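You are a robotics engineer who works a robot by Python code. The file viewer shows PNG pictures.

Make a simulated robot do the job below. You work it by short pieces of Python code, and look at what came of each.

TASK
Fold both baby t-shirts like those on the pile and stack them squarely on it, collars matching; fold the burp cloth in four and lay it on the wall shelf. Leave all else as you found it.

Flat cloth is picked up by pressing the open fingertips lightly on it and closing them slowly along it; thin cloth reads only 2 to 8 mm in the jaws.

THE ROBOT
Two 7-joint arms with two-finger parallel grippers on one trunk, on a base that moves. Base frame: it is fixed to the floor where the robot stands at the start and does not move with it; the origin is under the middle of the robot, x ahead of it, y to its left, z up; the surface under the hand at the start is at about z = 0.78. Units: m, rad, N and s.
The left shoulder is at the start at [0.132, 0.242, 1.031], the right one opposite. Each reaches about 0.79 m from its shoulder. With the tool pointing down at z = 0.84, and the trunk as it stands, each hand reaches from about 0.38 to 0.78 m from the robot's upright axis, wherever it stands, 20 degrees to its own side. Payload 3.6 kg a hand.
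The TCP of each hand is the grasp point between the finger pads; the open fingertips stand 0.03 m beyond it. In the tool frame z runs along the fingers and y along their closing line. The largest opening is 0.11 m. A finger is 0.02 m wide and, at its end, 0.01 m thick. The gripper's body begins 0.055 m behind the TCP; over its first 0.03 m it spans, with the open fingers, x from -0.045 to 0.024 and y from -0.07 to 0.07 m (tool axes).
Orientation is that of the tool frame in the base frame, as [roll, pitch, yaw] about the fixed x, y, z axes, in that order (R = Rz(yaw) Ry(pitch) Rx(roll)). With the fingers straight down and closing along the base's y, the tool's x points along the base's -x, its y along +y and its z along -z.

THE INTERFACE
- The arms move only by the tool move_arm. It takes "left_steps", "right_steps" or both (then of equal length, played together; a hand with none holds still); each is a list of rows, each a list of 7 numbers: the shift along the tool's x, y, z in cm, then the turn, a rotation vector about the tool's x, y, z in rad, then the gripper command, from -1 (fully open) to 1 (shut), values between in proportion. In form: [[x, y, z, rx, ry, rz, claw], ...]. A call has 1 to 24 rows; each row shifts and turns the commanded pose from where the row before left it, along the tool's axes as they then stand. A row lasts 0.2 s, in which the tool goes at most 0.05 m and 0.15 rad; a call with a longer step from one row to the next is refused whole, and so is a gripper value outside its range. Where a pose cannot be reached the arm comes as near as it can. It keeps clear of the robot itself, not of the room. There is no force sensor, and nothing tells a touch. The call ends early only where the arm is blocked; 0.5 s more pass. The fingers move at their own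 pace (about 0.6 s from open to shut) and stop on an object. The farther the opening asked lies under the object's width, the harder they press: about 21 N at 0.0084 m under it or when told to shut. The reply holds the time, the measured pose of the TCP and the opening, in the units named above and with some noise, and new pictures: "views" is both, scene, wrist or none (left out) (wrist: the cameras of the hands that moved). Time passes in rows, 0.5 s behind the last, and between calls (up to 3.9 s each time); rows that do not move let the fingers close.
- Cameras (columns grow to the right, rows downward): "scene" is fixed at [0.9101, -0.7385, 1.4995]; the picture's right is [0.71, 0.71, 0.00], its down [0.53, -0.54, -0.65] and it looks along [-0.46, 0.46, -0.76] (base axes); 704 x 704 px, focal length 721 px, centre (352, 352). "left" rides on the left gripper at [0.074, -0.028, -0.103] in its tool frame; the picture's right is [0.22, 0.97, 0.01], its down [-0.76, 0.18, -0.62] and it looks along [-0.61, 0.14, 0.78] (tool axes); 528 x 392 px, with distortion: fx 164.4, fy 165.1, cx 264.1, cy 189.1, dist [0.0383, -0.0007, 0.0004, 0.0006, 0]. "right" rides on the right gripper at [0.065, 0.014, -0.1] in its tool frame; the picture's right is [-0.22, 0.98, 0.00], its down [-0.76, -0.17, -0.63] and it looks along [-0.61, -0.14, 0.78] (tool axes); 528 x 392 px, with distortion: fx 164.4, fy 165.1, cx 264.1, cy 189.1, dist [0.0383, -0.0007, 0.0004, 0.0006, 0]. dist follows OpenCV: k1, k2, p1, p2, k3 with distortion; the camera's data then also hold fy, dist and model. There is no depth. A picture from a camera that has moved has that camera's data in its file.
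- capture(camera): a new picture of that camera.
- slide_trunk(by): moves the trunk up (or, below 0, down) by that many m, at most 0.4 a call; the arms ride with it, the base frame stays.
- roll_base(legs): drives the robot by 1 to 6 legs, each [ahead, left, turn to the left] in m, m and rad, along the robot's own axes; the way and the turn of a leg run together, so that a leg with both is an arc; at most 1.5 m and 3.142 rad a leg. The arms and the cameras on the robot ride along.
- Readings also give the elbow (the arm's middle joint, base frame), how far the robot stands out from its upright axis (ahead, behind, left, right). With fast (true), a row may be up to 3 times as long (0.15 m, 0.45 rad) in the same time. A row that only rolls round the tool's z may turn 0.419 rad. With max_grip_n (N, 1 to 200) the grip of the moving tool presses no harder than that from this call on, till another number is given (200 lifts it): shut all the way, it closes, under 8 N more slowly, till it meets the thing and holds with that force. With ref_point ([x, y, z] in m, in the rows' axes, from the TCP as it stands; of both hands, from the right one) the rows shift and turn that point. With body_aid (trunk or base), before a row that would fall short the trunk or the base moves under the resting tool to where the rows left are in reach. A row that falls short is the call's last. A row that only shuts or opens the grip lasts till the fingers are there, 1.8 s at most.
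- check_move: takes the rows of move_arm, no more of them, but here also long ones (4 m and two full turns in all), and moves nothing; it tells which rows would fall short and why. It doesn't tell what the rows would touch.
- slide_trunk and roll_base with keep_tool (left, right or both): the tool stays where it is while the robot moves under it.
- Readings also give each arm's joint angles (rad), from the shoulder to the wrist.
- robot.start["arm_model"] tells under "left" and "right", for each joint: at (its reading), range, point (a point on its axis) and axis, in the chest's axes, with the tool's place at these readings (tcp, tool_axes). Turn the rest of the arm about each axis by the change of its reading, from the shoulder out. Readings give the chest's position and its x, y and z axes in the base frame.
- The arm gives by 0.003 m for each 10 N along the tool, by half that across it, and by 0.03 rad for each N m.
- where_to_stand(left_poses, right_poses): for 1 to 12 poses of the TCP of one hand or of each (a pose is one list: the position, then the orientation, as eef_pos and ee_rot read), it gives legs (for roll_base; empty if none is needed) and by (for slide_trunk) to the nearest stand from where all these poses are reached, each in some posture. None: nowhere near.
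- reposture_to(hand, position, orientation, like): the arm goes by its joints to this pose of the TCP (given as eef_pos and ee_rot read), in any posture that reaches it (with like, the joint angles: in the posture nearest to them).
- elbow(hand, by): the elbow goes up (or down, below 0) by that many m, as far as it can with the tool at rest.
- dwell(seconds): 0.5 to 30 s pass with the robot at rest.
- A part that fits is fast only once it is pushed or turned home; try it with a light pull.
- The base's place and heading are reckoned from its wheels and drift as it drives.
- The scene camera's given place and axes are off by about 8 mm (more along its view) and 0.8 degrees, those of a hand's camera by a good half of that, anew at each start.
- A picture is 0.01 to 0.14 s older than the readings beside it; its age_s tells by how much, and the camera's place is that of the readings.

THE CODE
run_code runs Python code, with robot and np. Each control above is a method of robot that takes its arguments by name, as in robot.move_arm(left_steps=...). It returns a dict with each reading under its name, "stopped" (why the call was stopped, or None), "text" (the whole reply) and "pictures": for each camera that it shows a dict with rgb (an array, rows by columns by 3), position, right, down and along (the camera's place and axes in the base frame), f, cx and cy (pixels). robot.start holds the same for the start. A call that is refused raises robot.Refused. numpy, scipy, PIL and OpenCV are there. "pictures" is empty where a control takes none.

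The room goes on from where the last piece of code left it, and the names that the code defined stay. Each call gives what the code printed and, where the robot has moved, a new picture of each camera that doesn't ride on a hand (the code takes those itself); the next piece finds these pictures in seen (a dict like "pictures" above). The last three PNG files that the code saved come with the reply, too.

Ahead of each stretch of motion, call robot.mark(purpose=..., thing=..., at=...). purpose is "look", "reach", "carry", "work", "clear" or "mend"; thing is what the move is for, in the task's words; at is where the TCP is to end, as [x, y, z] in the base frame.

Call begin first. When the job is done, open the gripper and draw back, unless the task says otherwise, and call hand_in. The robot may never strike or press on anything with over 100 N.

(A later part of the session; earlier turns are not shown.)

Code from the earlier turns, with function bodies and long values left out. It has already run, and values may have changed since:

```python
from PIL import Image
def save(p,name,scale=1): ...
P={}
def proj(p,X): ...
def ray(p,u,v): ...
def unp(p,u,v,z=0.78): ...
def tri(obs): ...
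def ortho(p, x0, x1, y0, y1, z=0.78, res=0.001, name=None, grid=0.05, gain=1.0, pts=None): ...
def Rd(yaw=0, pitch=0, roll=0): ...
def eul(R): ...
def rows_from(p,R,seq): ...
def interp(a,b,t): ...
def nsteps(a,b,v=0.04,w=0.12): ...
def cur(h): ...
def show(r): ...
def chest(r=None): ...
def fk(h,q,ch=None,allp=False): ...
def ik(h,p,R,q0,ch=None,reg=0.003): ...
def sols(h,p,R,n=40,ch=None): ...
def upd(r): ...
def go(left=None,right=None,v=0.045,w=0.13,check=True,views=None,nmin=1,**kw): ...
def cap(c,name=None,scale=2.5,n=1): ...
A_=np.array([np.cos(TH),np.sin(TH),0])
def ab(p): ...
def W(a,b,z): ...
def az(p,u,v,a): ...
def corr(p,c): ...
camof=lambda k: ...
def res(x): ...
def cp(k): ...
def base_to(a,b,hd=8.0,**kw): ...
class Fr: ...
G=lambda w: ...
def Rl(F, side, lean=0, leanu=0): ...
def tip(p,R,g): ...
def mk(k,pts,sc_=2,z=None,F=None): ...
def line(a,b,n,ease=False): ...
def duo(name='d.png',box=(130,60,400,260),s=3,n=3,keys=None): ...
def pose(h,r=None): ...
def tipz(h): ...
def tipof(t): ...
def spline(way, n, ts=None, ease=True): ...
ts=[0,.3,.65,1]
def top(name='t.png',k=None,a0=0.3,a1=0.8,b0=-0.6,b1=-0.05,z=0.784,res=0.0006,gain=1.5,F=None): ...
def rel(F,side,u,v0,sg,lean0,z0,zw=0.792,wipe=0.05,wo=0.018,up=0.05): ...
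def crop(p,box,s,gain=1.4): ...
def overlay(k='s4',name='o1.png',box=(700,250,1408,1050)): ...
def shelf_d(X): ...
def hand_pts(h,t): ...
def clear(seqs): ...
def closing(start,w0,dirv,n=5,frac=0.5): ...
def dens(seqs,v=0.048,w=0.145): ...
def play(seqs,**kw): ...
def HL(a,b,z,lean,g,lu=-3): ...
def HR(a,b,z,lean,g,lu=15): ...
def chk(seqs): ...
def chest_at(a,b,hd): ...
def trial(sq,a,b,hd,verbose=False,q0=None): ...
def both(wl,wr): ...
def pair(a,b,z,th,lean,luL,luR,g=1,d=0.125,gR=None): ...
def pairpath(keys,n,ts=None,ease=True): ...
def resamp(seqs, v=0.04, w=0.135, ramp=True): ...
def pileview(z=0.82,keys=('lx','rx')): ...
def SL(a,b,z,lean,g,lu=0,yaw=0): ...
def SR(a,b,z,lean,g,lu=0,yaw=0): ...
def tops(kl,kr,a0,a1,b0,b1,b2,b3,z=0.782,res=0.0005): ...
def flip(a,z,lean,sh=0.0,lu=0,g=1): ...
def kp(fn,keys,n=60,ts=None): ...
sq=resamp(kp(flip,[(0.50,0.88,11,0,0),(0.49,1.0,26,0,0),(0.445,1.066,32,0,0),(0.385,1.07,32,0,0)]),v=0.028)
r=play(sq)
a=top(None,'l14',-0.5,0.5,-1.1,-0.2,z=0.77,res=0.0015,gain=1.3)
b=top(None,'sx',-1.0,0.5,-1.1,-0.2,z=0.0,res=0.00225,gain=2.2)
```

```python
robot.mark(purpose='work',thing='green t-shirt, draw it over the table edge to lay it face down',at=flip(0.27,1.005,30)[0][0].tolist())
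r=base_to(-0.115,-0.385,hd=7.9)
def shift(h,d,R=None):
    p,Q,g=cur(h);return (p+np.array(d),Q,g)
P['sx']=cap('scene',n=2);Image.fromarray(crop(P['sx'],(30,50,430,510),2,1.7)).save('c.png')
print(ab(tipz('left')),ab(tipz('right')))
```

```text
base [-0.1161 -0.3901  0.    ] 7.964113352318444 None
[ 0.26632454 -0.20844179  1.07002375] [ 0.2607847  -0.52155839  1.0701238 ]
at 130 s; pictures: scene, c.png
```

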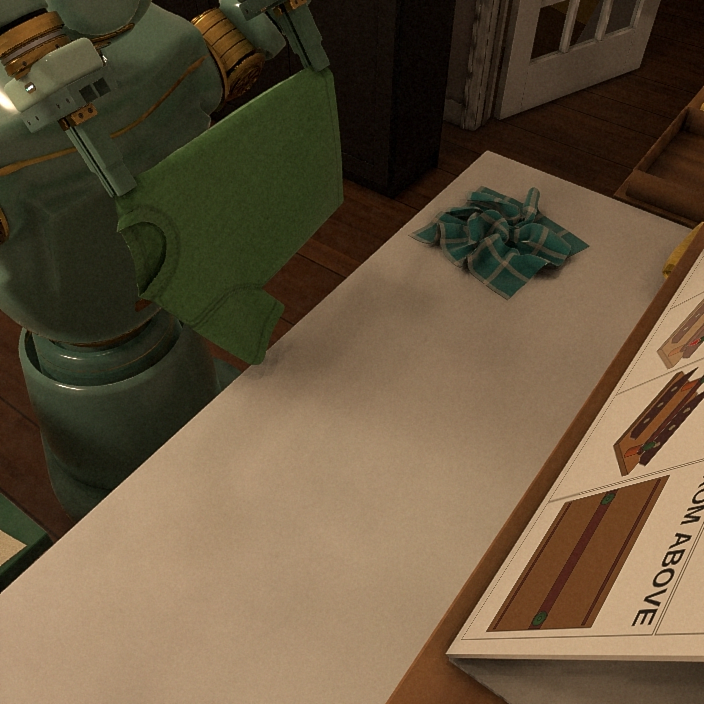

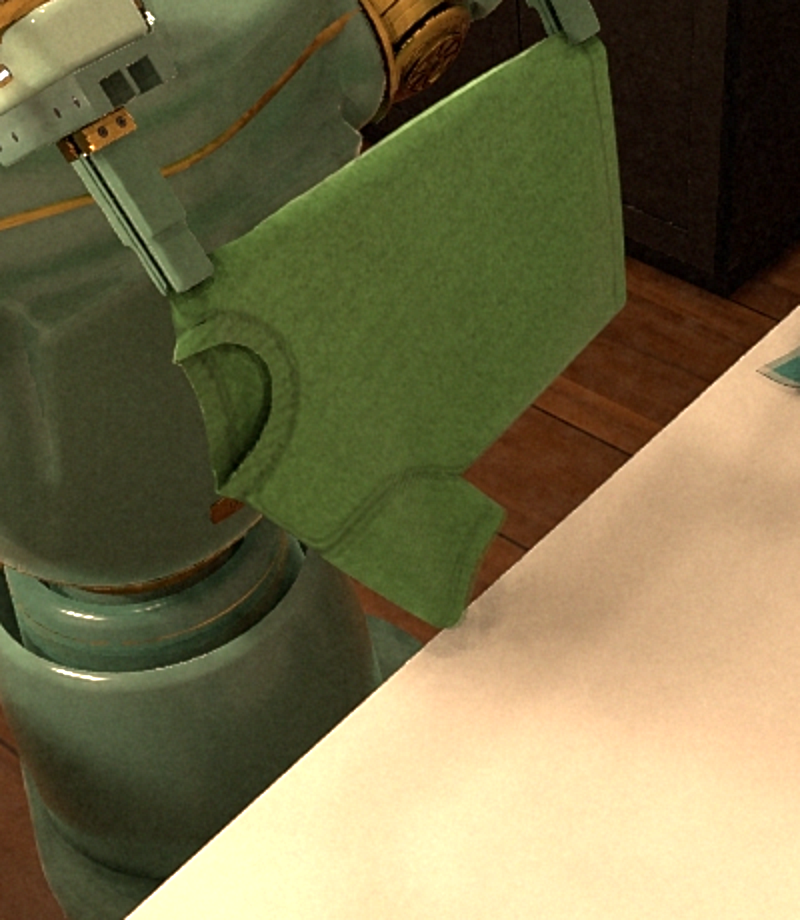

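```python
bl,br=-0.208,-0.521
sq=resamp(kp(flip,[(0.2635,1.07,32,0,0),(0.243,1.068,36,0,0),(0.236,1.055,36,0,0),(0.236,1.0,34,0,0)]),v=0.015);chk(sq)
```

```text
left hand would fall short: row 2, 7, 8 (row 2: joint 1, 5 at its end (1 is at the shoulder); short by 0.015 m and 0.035 rad; the last pose is in reach with the trunk moved by -0.05 m; with body_aid the robot looks for a place from which the rows are in reach)
right hand would fall short: row 5, 6, 7, 8 (row 5: the arm would meet the robot's body; short by 0.013 m and 0.0 rad; the last pose is in reach with the trunk moved by -0.05 m; with body_aid the robot looks for a place from which the rows are in reach)
at 133 s; pictures: scene
```

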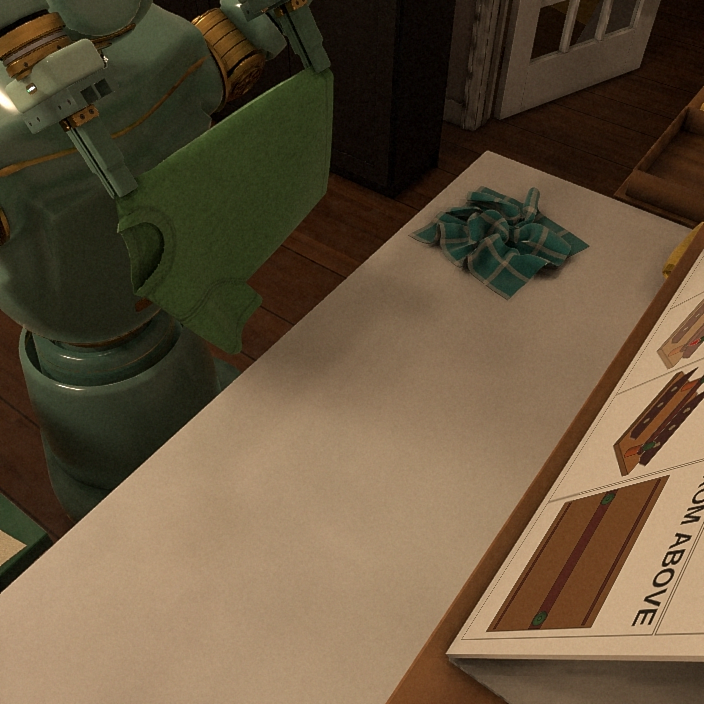

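```python
print(ab(unp(cp('sx'),236,353,0.79)))
sq=resamp(kp(flip,[(0.2635,1.07,32,0,0),(0.268,1.04,30,0,0),(0.275,1.01,27,0,0)]),v=0.02);r=play(sq)
r=base_to(0.012,-0.39,hd=7.96)
P['sx']=cap('scene',n=2);Image.fromarray(crop(P['sx'],(130,100,530,560),2,1.7)).save('c.png')
print(ab(tipz('left')),ab(tipz('right')));duo(box=(64,0,464,300),s=2)
```

```text
[ 0.30814734 -0.44836255  0.79      ]
base [ 0.0164 -0.3867  0.    ] 7.792226013779197 None
[ 0.40719114 -0.20881255  1.00992032] [ 0.40289646 -0.52159474  1.01010681]
at 137 s; pictures: scene, c.png, d.png
```

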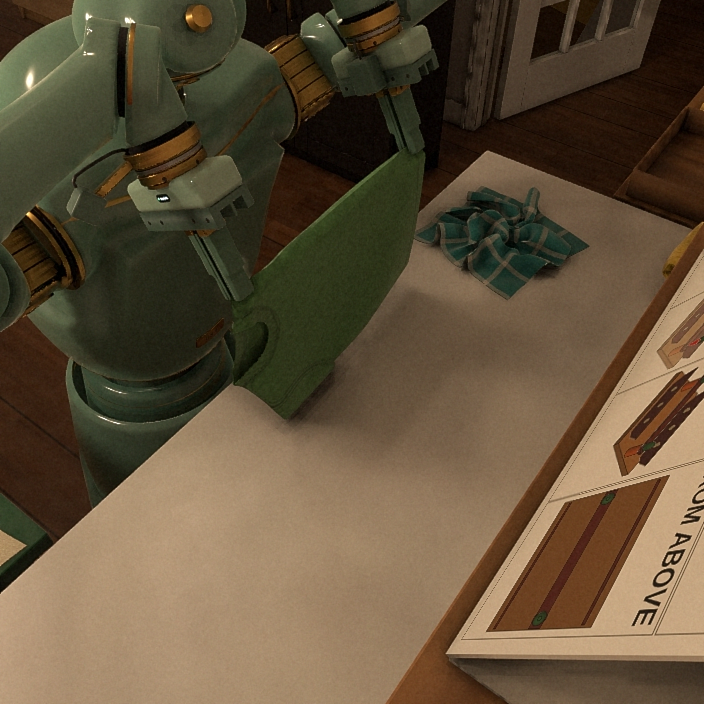

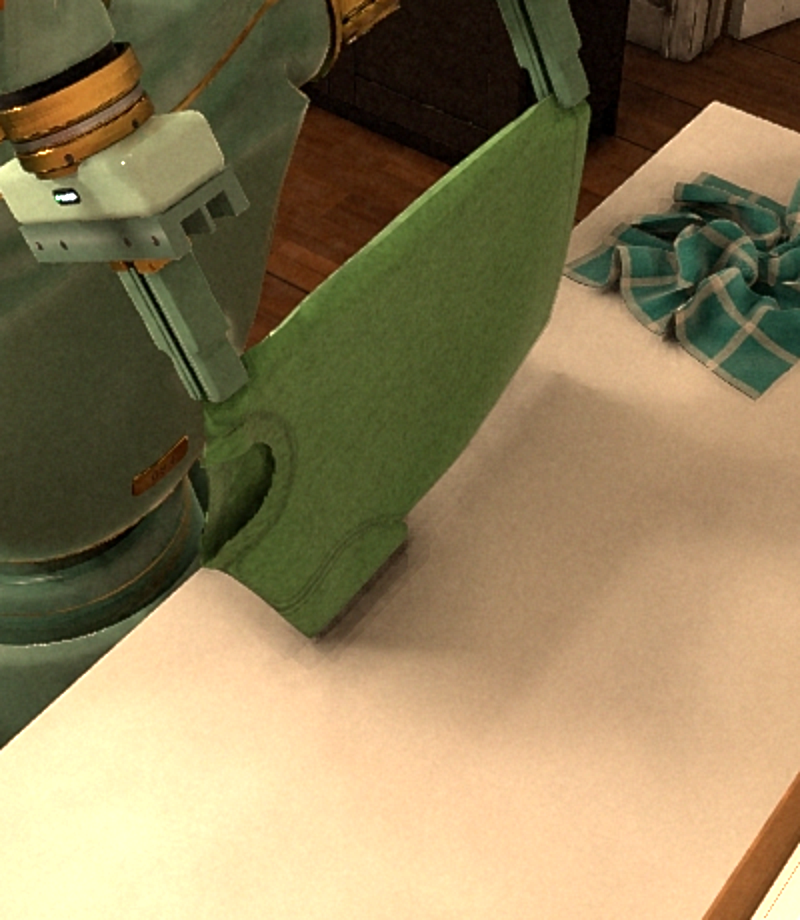

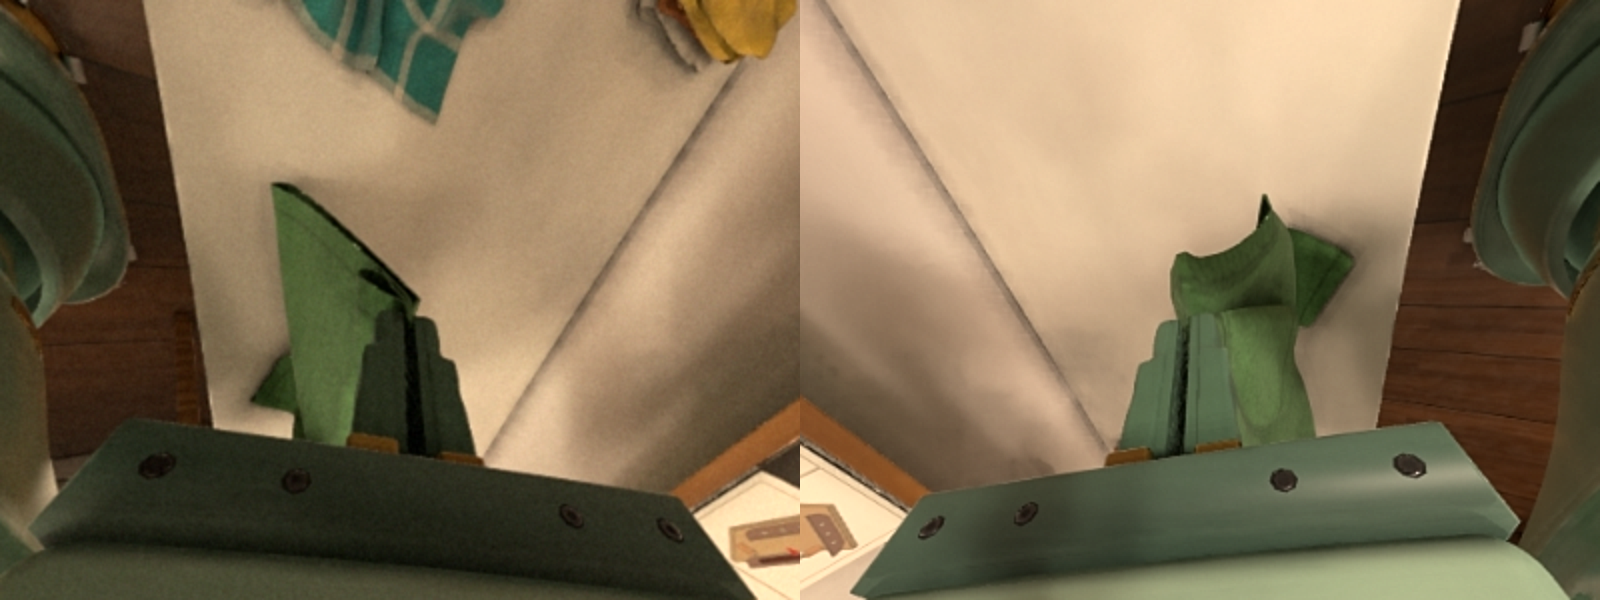

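```python
bl,br=-0.2085,-0.5215
sq=resamp(kp(flip,[(0.405,1.01,27,0,0),(0.47,0.975,22,0,0),(0.56,0.90,12,0,0),(0.63,0.832,1,0,0),(0.665,0.793,-6,0,0)]),v=0.025)
robot.mark(purpose='work',thing='green t-shirt, lay it face down',at=sq['left'][-1][0].tolist())
for k,w in [((0.669,0.794,-5),0.012),((0.676,0.796,-3),0.02),((0.684,0.80,0),0.022),((0.686,0.815,4),0.024),((0.67,0.835,6),0.028),((0.635,0.85,5),0.03),(( 0.59,0.86,2),0.03)]:
    l,r_=flip(*k,g=G(w));sq['left'].append(l);sq['right'].append(r_)
clear(sq);r=play(sq);show(r)
tops('l17','r17',0.33,0.73,-0.4,-0.1,-0.65,-0.35,z=0.783);top('t.png',None,0.3,0.8,-0.7,-0.1,z=0.783,res=0.0007);
```

```text
left shelf 0.038 table 0.091 wall 0.194
right shelf 0.04 table 0.091 wall 0.198
hands 0.207
left [ 0.6146 -0.1241  0.89  ] [3.105 0.    1.709] w 0.0305 elb [0.413 0.084 1.031] q [ 2.06  0.69 -1.47  1.73  2.39 -2.12  0.22]
right [ 0.6533 -0.4355  0.8895] [-3.109  0.    -1.429] w 0.0297 elb [ 0.543 -0.702  1.031] q [ 2.05  0.55 -1.46  1.7   2.4  -2.13  0.32]
t 142.4 stopped None base [0.0699, -0.3806, 0.136] trunk [-0.116, 0.647] chest [0.1968, -0.3658, 1.002]
[ 0.5924 -0.2084  0.86  ] [ 0.5873 -0.5222  0.8595]
at 142 s; pictures: scene, t2.png, t.png
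```

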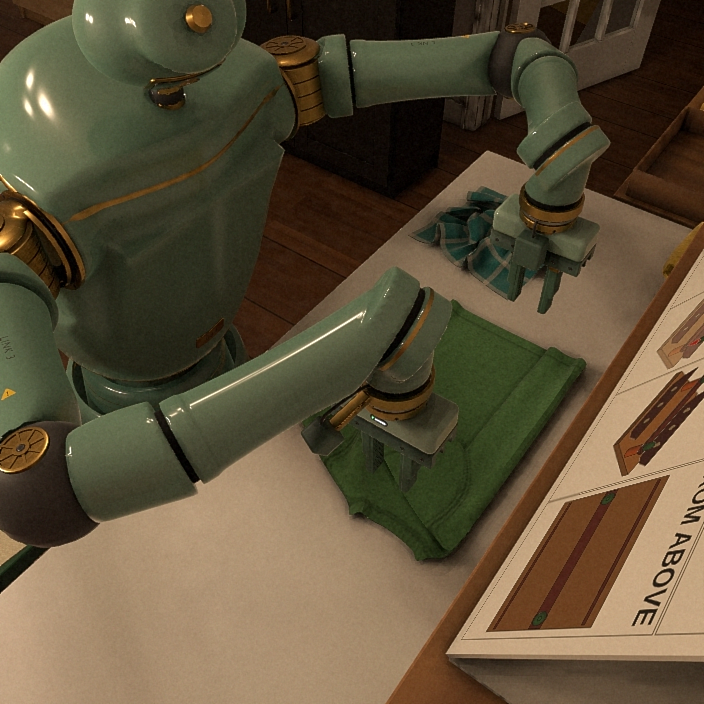

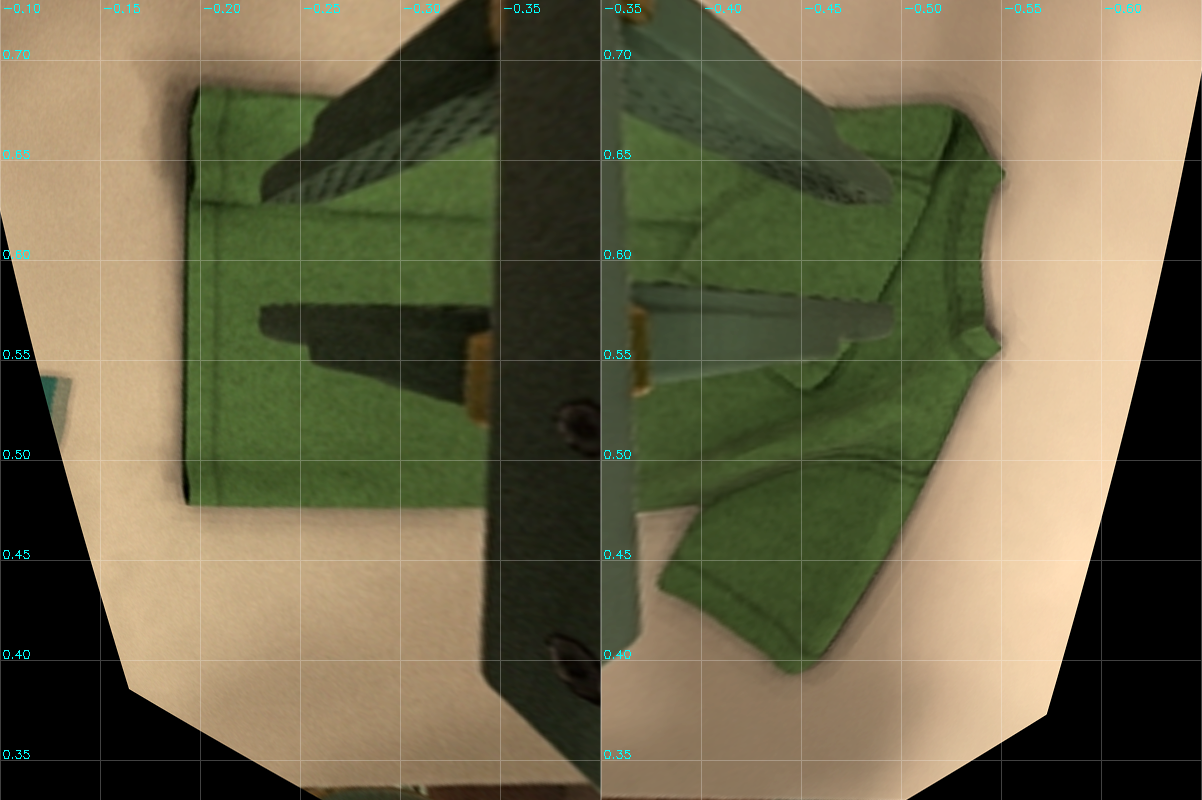

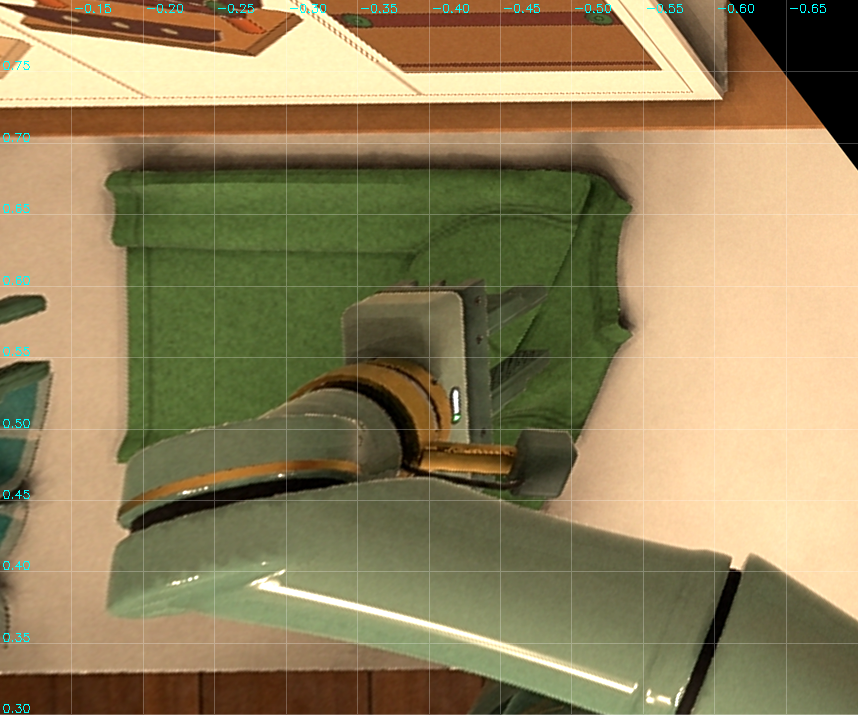

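```python
gL=SL(0.495,-0.207,0.779,6,G(0.032));gR=SR(0.409,-0.447,0.779,4,G(0.03))
hL=SL(0.495,-0.207,0.80,6,G(0.032));hR=SR(0.409,-0.447,0.80,4,G(0.03))
robot.mark(purpose='reach',thing='green t-shirt, near sleeve and hem corner',at=gR[0].tolist())
sq=resamp(both(spline([cur('left'),SL(0.52,-0.207,0.84,5,G(0.032)),hL],30,[0,.65,1],ease=False),spline([cur('right'),SR(0.45,-0.462,0.845,3,G(0.03)),hR],30,[0,.65,1],ease=False)))
r=play(sq)
tops('l18','r18',0.35,0.6,-0.3,-0.1,-0.55,-0.35,z=0.783,res=0.0003);duo()
```

```text
[ 0.4946 -0.2076  0.8002] [ 0.4092 -0.4458  0.7992]
at 144 s; pictures: scene, t2.png, d.png
```

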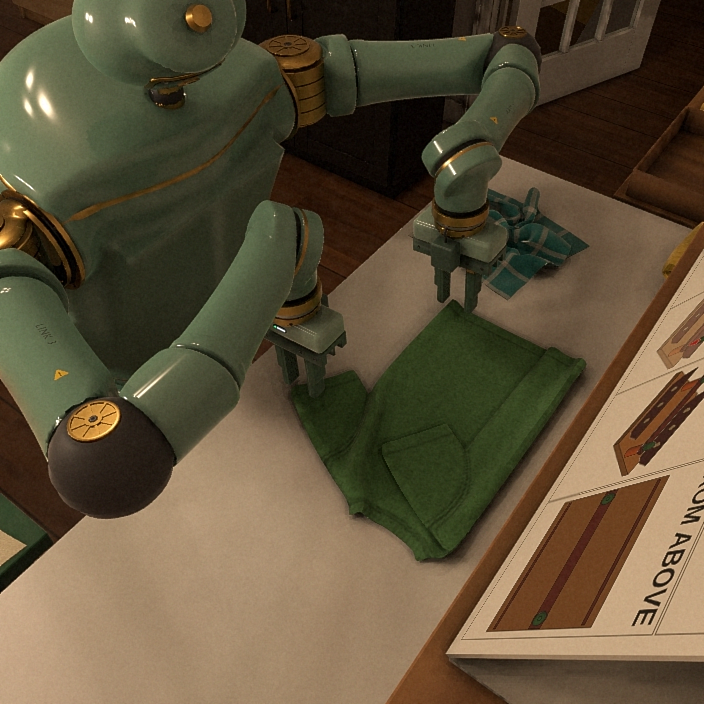

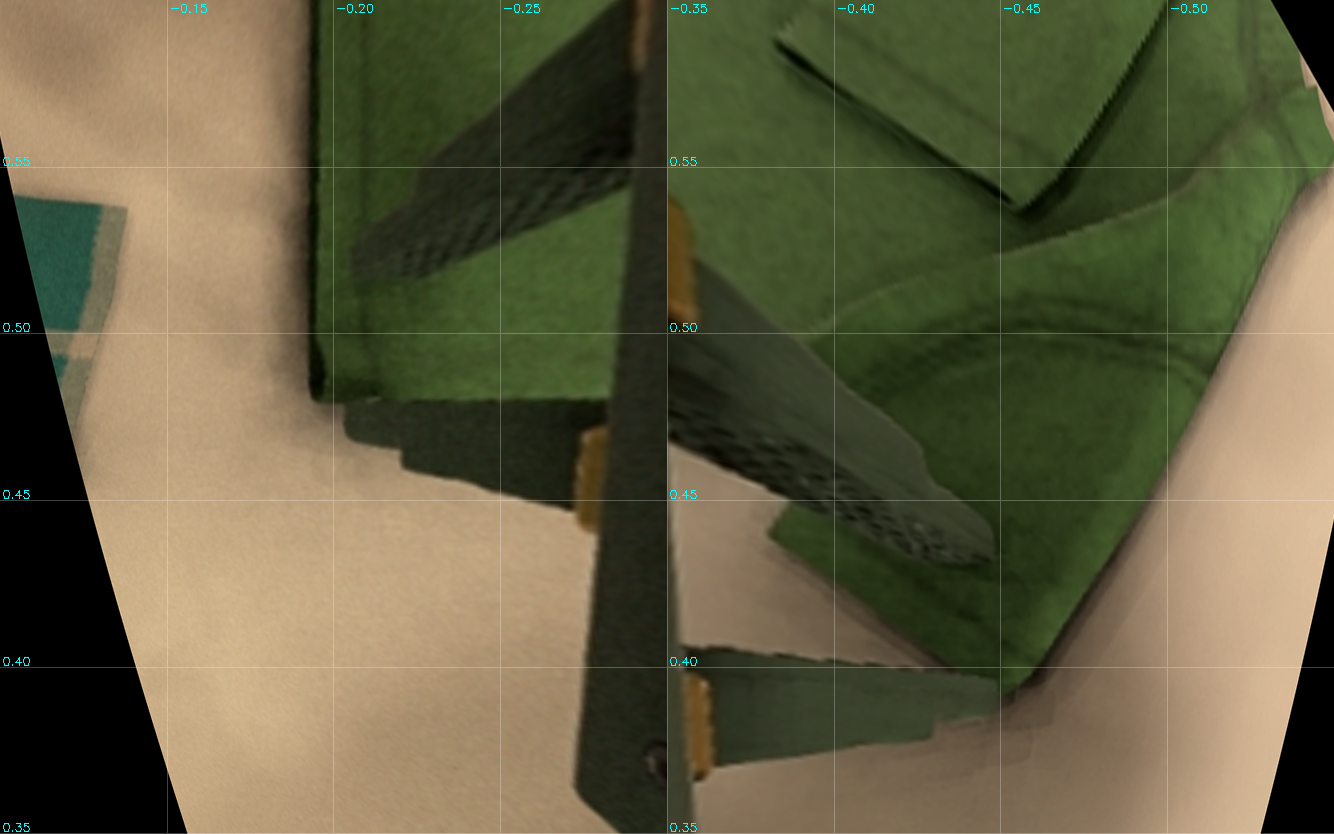

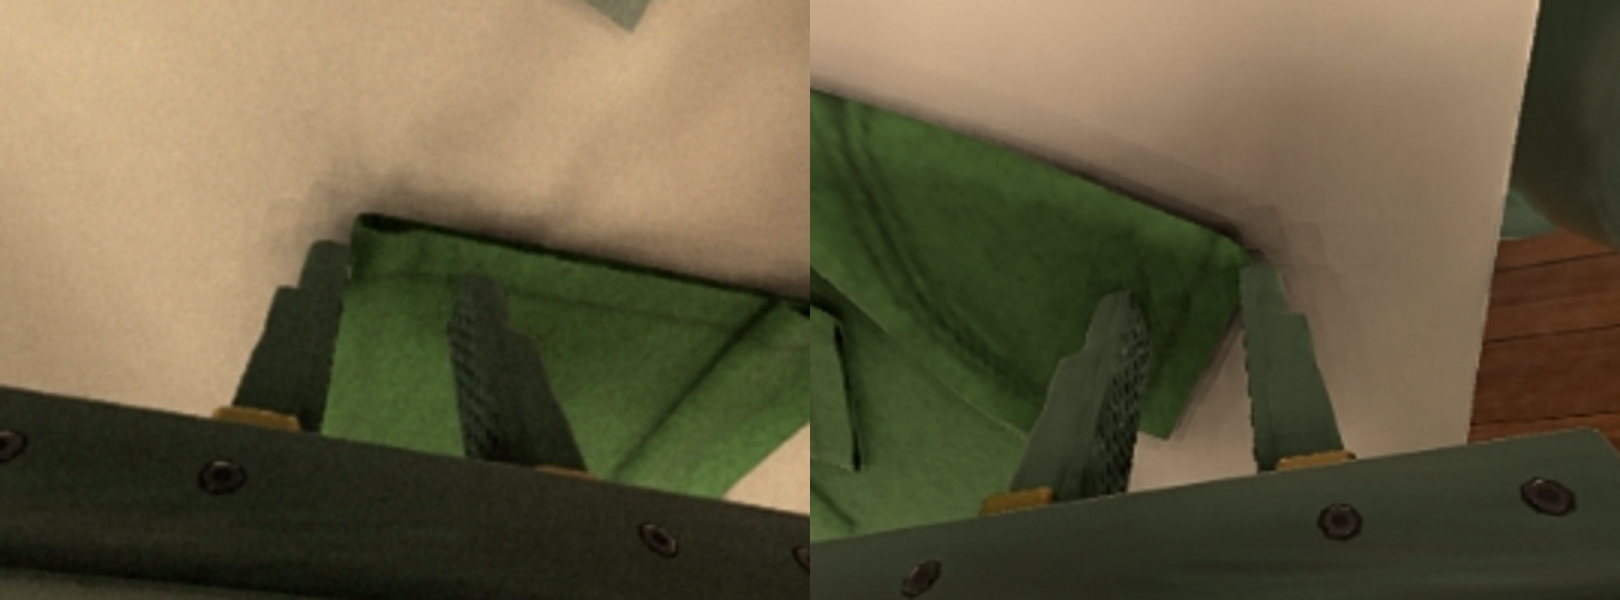

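```python
gL=SL(0.495,-0.207,0.7785,6,G(0.032));gR=SR(0.4075,-0.451,0.7785,4,G(0.03))
sq=both(line(cur('left'),gL,3,True)+closing(gL,0.032,A_,n=6,frac=0.3),line(cur('right'),gR,3,True)+closing(gR,0.03,A_,n=6,frac=0.3))
robot.mark(purpose='work',thing='green t-shirt, fold the near side in',at=SR(0.63,-0.451,0.80,-20,1)[0].tolist())
sq['left']+=line(sq['left'][-1],SL(0.511,-0.207,0.80,0,1),3);sq['right']+=line(sq['right'][-1],SR(0.428,-0.451,0.815,0,1),3)
r=play(sq);show(r);duo()
```

```text
left [ 0.5355 -0.1332  0.8299] [-3.136e+00  2.000e-03  1.711e+00] w 0.0027 elb [0.385 0.114 1.004] q [ 1.96  0.82 -1.52  2.08  2.28 -1.99  0.35]
right [ 0.4876 -0.387   0.8453] [-3.140e+00  3.000e-03 -1.435e+00] w 0.0022 elb [ 0.551 -0.67   1.03 ] q [ 2.05  0.44 -1.54  2.2   2.32 -1.92  0.81]
t 152.6 stopped None base [0.0699, -0.3806, 0.136] trunk [-0.116, 0.647] chest [0.1966, -0.3657, 1.0028]
at 153 s; pictures: scene, d.png
```

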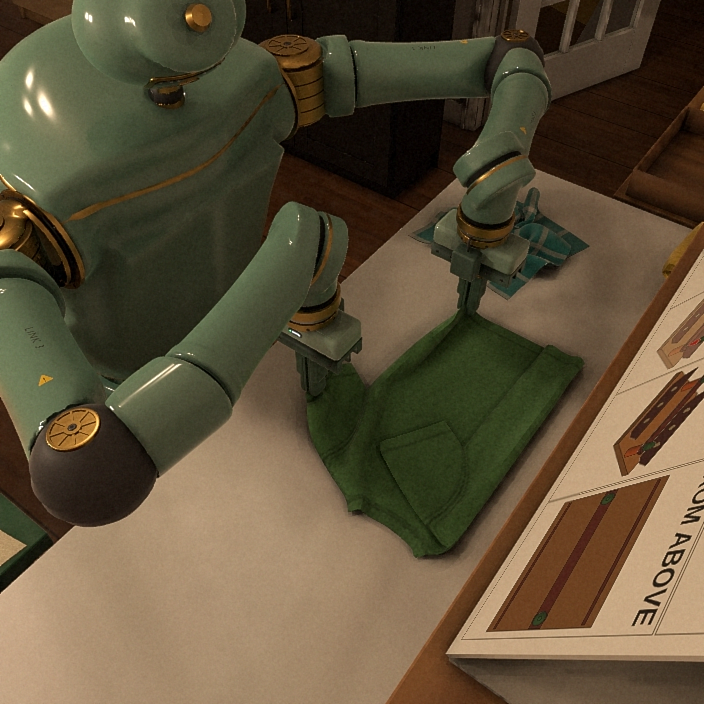

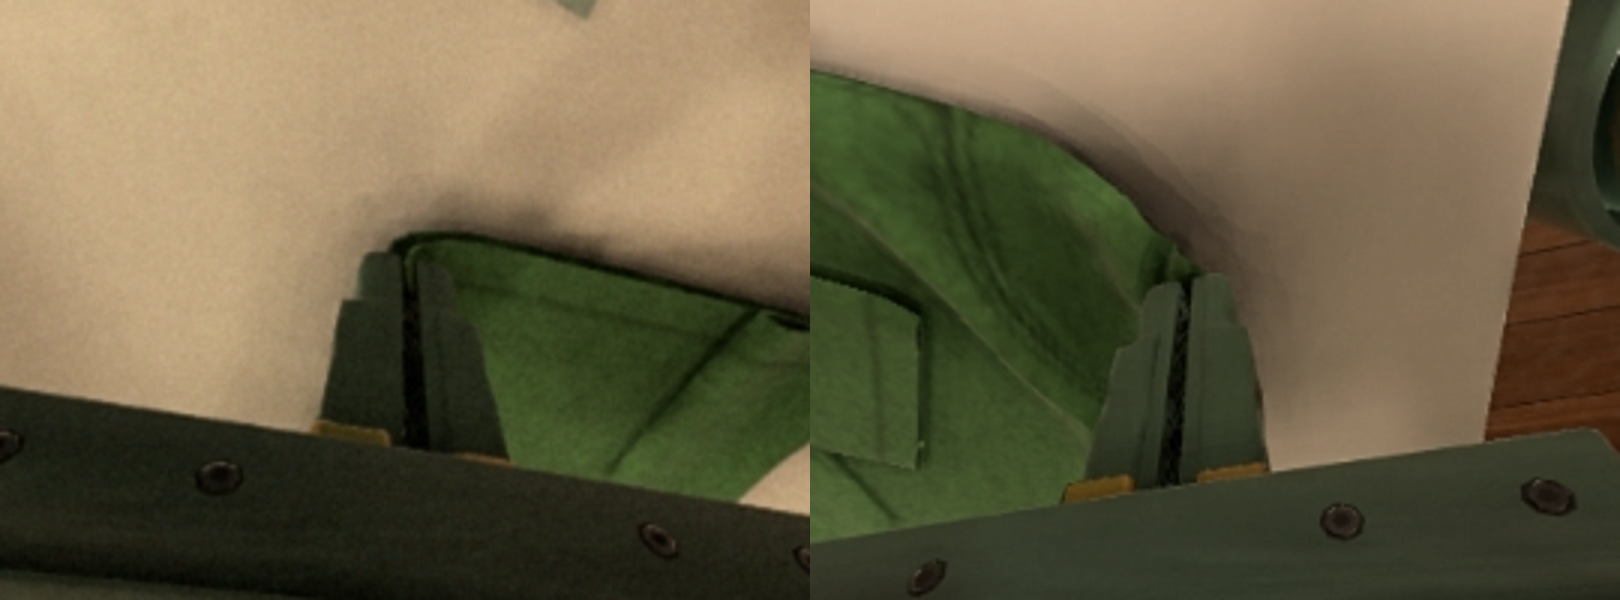

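```python
wl=[cur('left'),SL(0.527,-0.207,0.811,-6,1),SL(0.55,-0.207,0.81,-16,1),SL(0.567,-0.207,0.795,-25,1)]
wr=[cur('right'),SR(0.485,-0.451,0.858,-5,1),SR(0.57,-0.451,0.853,-14,1),SR(0.626,-0.451,0.803,-20,1)]
sq=both(spline(wl,12,ts),spline(wr,12,ts));clear(sq);r=play(sq);show(r)
tops('l19','r19',0.47,0.73,-0.35,-0.13,-0.6,-0.35,z=0.786,res=0.0004);duo(box=(100,20,430,260),s=2.4);top('t.png',None,0.4,0.75,-0.6,-0.1,z=0.786,res=0.0006);
```

```text
left shelf 0.074 table 0.063 wall 0.237
right shelf 0.032 table 0.08 wall 0.196
hands 0.142
left [ 0.6022 -0.1243  0.8223] [-2.711  0.005  1.71 ] w 0.0027 elb [0.441 0.051 1.008] q [ 1.99  0.55 -1.66  1.39  2.77 -2.27  0.12]
right [ 0.6928 -0.3577  0.8308] [ 2.789 -0.004 -1.428] w 0.0019 elb [ 0.557 -0.557  1.004] q [ 1.96  0.08 -1.57  0.86  2.7  -2.34  0.1 ]
t 155.5 stopped None base [0.0699, -0.3806, 0.136] trunk [-0.116, 0.647] chest [0.1967, -0.3659, 1.0028]
[ 0.5665 -0.207   0.795 ] [ 0.6259 -0.4508  0.8026]
at 155 s; pictures: scene, t2.png, d.png, t.png
```

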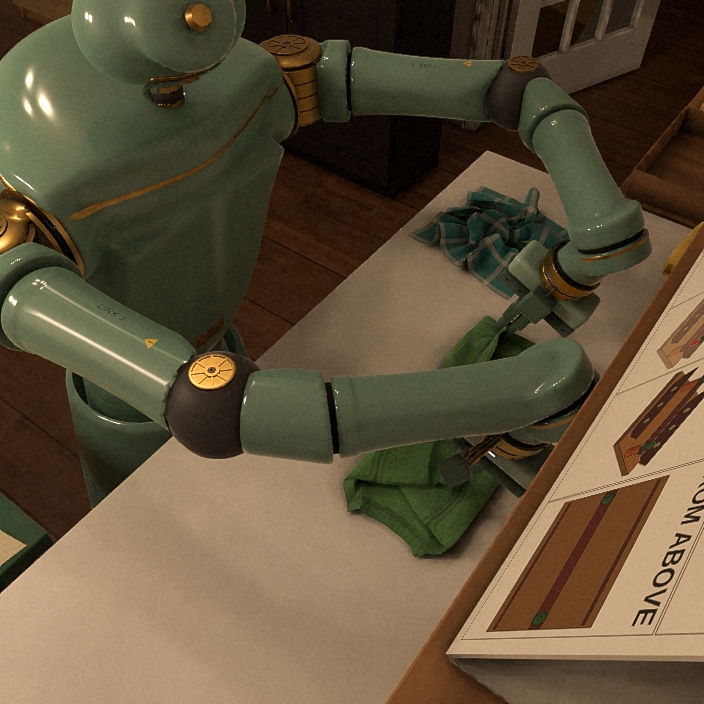

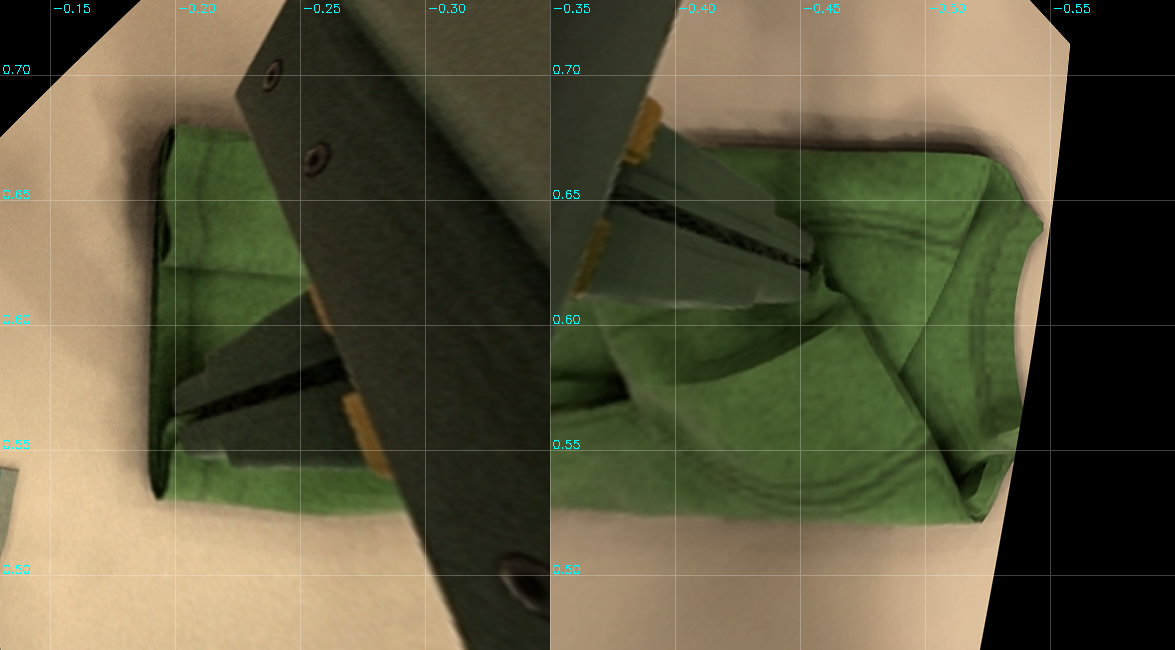

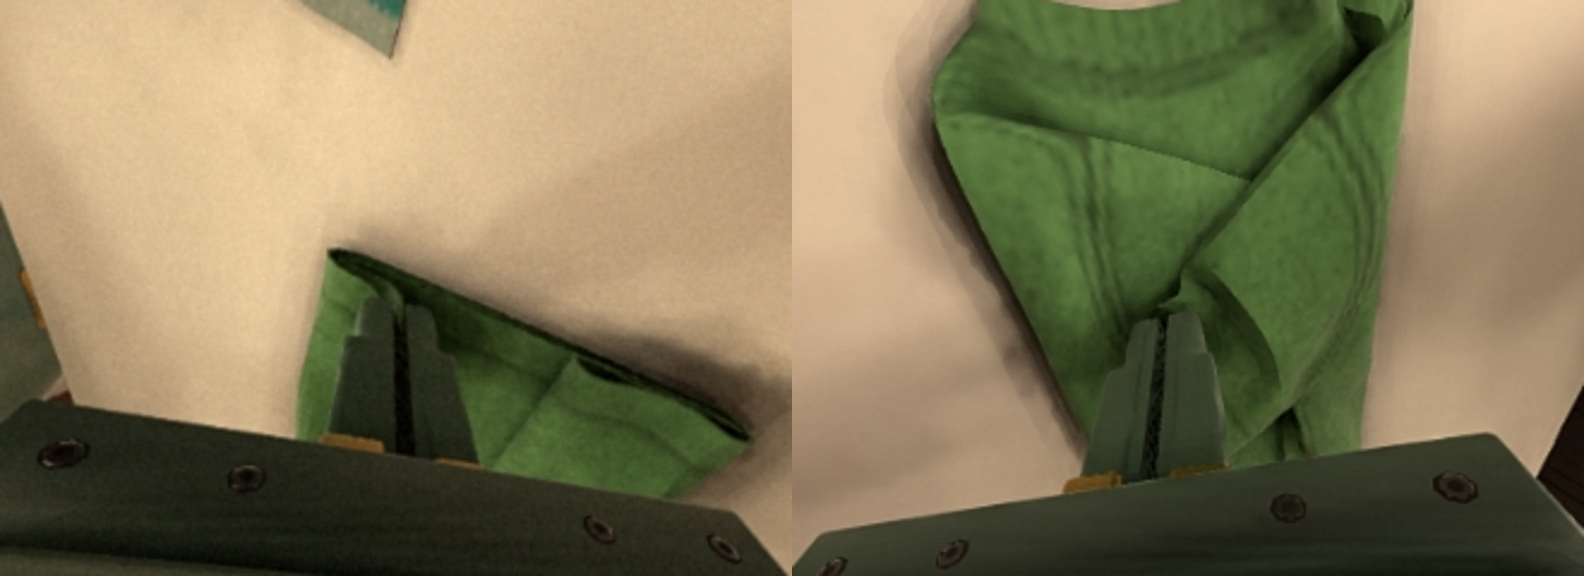

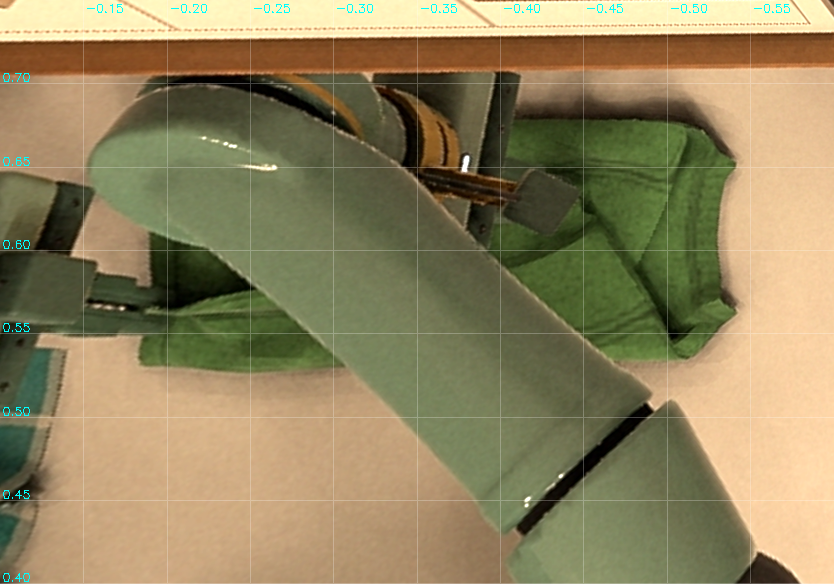

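```python
robot.mark(purpose='clear',thing='green t-shirt',at=W(0.6,-0.47,0.89).tolist())
sL=[SL(0.571,-0.207,0.795,-24,1),SL(0.575,-0.207,0.797,-20,G(0.01)),SL(0.582,-0.207,0.798,-14,G(0.016)),SL(0.592,-0.207,0.798,-8,G(0.016)),SL(0.603,-0.207,0.80,-3,G(0.016)),SL(0.612,-0.208,0.815,0,G(0.016)),SL(0.61,-0.215,0.84,0,G(0.016)),SL(0.595,-0.235,0.86,0,G(0.016))]
sR=[SR(0.631,-0.451,0.802,-19,1),SR(0.635,-0.451,0.803,-16,G(0.01)),SR(0.642,-0.451,0.804,-11,G(0.016)),SR(0.652,-0.451,0.804,-6,G(0.016)),SR(0.662,-0.451,0.806,-2,G(0.016)),SR(0.668,-0.453,0.82,2,G(0.016)),SR(0.66,-0.465,0.842,3,G(0.016)),SR(0.645,-0.485,0.86,3,G(0.016))]
sq=both(sL,sR);clear(sq);r=play(sq);show(r)
tops('l20','r20',0.47,0.73,-0.4,-0.13,-0.6,-0.35,z=0.786,res=0.0004);duo(box=(100,20,430,260),s=2.4);top('t.png',None,0.4,0.75,-0.6,-0.1,z=0.786,res=0.0006);
```

```text
left shelf 0.073 table 0.065 wall 0.237
right shelf 0.036 table 0.081 wall 0.194
hands 0.142
left [ 0.6224 -0.1495  0.8895] [-3.138 -0.005  1.71 ] w 0.0162 elb [0.43  0.062 1.04 ] q [ 2.09  0.59 -1.52  1.65  2.43 -2.1   0.22]
right [ 0.7039 -0.3902  0.8902] [-3.088e+00  2.000e-03 -1.429e+00] w 0.0159 elb [ 0.556 -0.643  1.031] q [ 2.04  0.36 -1.46  1.38  2.32 -2.11  0.18]
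t 157.5 stopped None base [0.0699, -0.3806, 0.136] trunk [-0.116, 0.647] chest [0.1971, -0.3655, 1.0024]
[ 0.5954 -0.2345  0.8595] [ 0.6444 -0.4843  0.8602]
at 157 s; pictures: scene, t2.png, d.png, t.png
```

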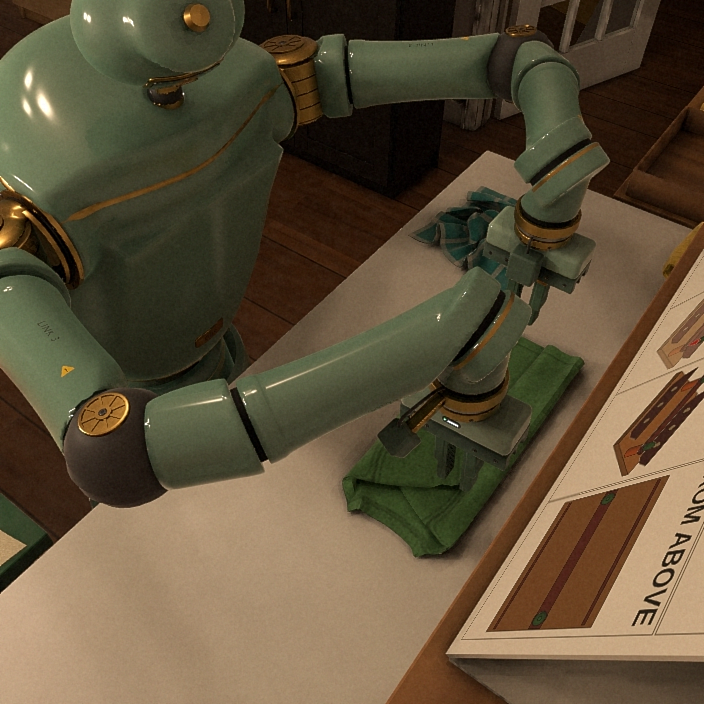

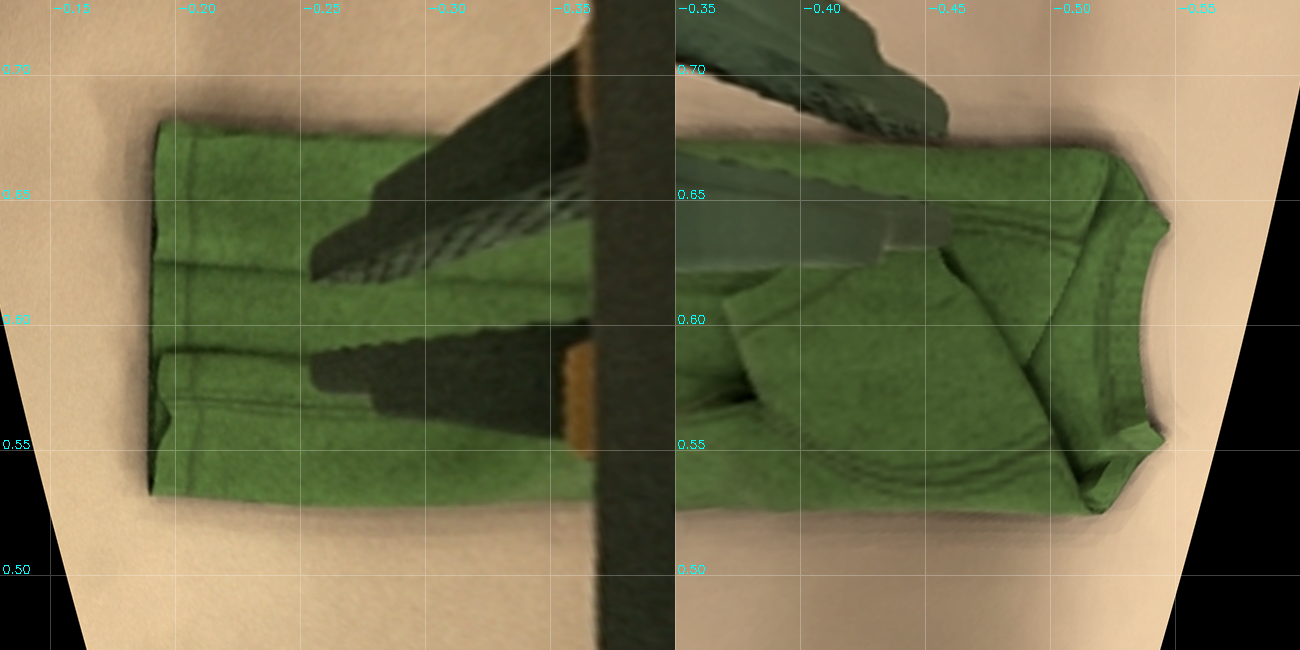

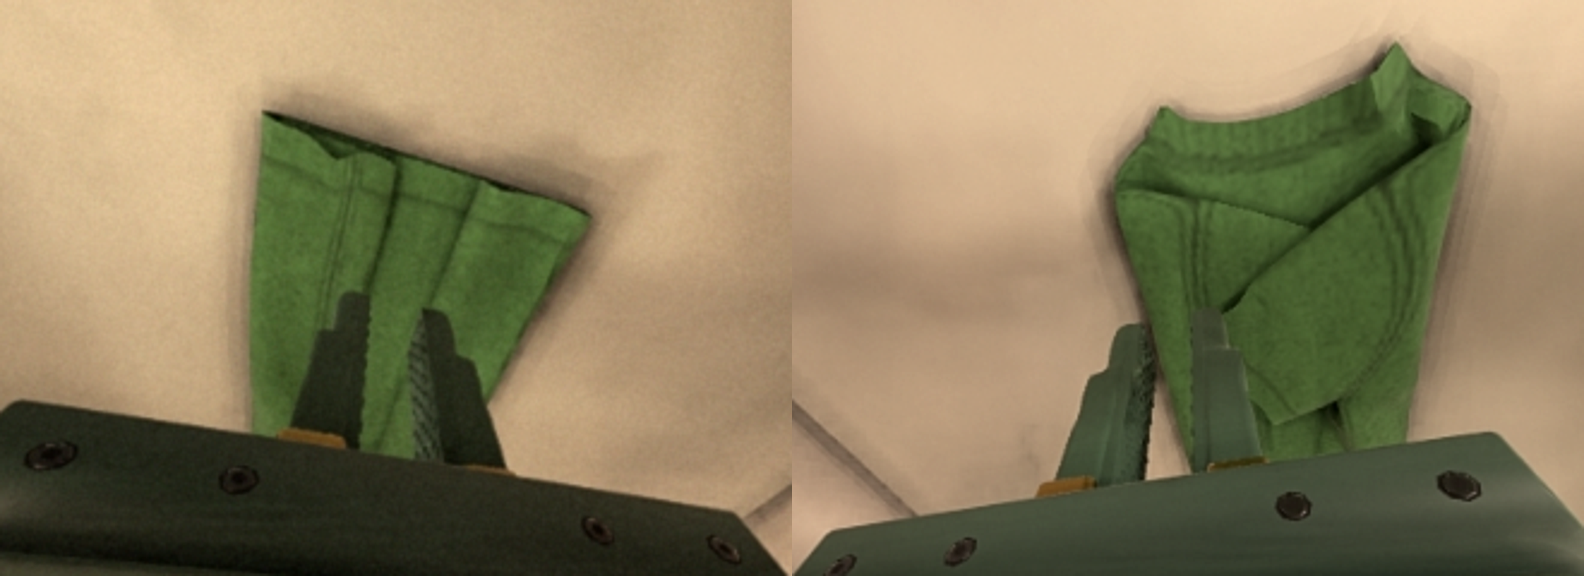

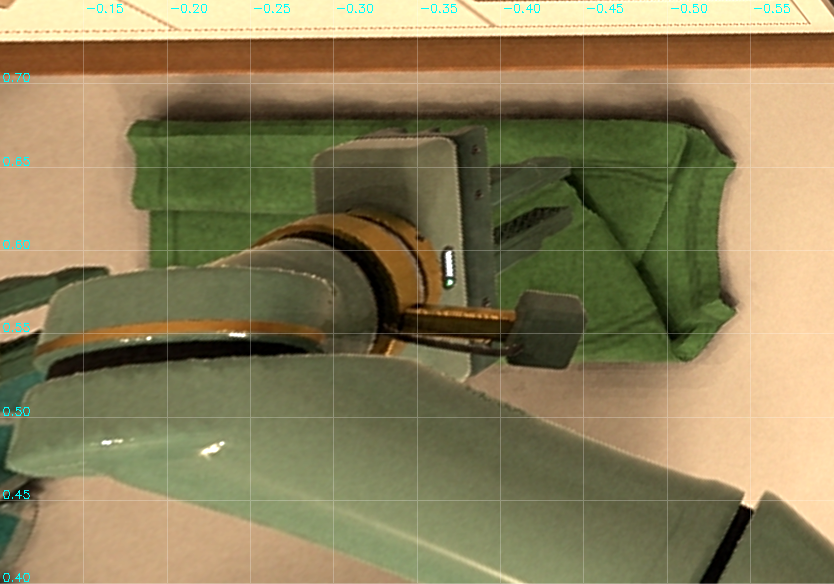

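```python
FG=Fr(W(0,0,0),-A_)
def NL(a,b,z,lean,g,lu=12): return tip(W(a,b,z),Rl(FG,-1,lean,-lu),g)   # near, left hand; lean>0 fingers point to +b; lu>0 fingers point to +a
def FRr(a,b,z,lean,g,lu=0): return tip(W(a,b,z),Rl(FG,1,lean,-lu),g)
for b in (-0.36,-0.345,-0.33,-0.315):
  for l0,l1 in [(5,-12),(0,-10)]:
    sq=both([NL(0.54,-0.512,0.783,l0,0,10),NL(0.545,-0.36,0.9,0,0),NL(0.547,-0.214,0.785,-14,0,16)],[FRr(0.657,-0.514,0.783,10,0,0),FRr(0.66,-0.36,0.9,0,0,5),FRr(0.666,-0.214,0.785,l1,0,11)])
    print(b,l0,l1,trial(sq,0.068,b,8))
```

```text
-0.36 5 -12 [('l', np.float64(0.0), array([0.03, 0.87, 0.13, 0.91])), ('r', np.float64(0.026), array([0.02, 0.37, 0.84, 1.66]))]
-0.36 0 -10 [('l', np.float64(0.0), array([0.12, 0.96, 0.13, 0.87])), ('r', np.float64(0.021), array([0.02, 0.36, 0.84, 1.66]))]
-0.345 5 -12 [('l', np.float64(0.0), array([0.02, 0.8 , 0.14, 0.8 ])), ('r', np.float64(0.015), array([0.02, 0.35, 0.83, 1.64]))]
-0.345 0 -10 [('l', np.float64(0.0), array([0.07, 0.89, 0.14, 0.9 ])), ('r', np.float64(0.009), array([0.02, 0.34, 0.83, 1.64]))]
-0.33 5 -12 [('l', np.float64(0.007), array([0.02, 0.76, 0.15, 0.61])), ('r', np.float64(0.004), array([0.02, 0.32, 0.83, 1.62]))]
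-0.33 0 -10 [('l', np.float64(0.0), array([0.02, 0.82, 0.15, 0.89])), ('r', np.float64(0.0), array([0.03, 0.34, 0.83, 1.62]))]
-0.315 5 -12 [('l', np.float64(0.02), array([0.02, 0.76, 0.17, 0.61])), ('r', np.float64(0.0), array([0.06, 0.39, 0.83, 1.59]))]
-0.315 0 -10 [('l', np.float64(0.004), array([0.02, 0.76, 0.17, 0.65])), ('r', np.float64(0.0), array([0.1 , 0.44, 0.83, 1.59]))]
at 157 s; pictures: none, as the robot has not moved
```

```python
hL=NL(0.539,-0.511,0.808,3,G(0.034),9);hR=FRr(0.657,-0.513,0.808,10,G(0.034),-2)
robot.mark(purpose='reach',thing='green t-shirt, shoulder corners',at=hR[0].tolist())
r=base_to(0.066,-0.332,hd=8,keep_tool='both')
wl=[cur('left'),tip(W(0.56,-0.30,0.86),Rd(-40),G(0.025)),NL(0.539,-0.46,0.838,2,G(0.034),10),hL]
wr=[cur('right'),tip(W(0.64,-0.50,0.855),Rd(150),G(0.03)),FRr(0.657,-0.513,0.825,10,G(0.034),-2),hR]
sq=resamp(both(spline(wl,50,[0,.42,.8,1],ease=False),spline(wr,50,[0,.42,.8,1],ease=False)));clear(sq);r=play(sq);show(r)
tops('l21','r21',0.47,0.73,-0.6,-0.4,-0.6,-0.4,z=0.787,res=0.0003);duo(box=(100,20,430,260),s=2.4)
```

```text
base [ 0.0623 -0.3354  0.    ] 7.62033867523995 None
left shelf 0.102 table 0.105 wall 0.285
right shelf 0.042 table 0.1 wall 0.199
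hands 0.047
left [ 0.6006 -0.4334  0.837 ] [ 3.084  0.157 -3.004] w 0.0343 elb [ 0.504 -0.173  1.085] q [ 2.29 -0.39 -1.82  1.26  2.34 -1.65  2.09]
right [ 0.7241 -0.4216  0.8379] [-2.969  0.038  0.141] w 0.034 elb [ 0.569 -0.663  0.916] q [ 1.57  0.6  -0.94  1.63  2.33 -2.4  -1.31]
t 163.7 stopped None base [0.1083, -0.3236, 0.133] trunk [-0.117, 0.646] chest [0.239, -0.307, 1.003]
[ 0.5391 -0.5111  0.8074] [ 0.6572 -0.5131  0.8084]
at 164 s; pictures: scene, t2.png, d.png
```

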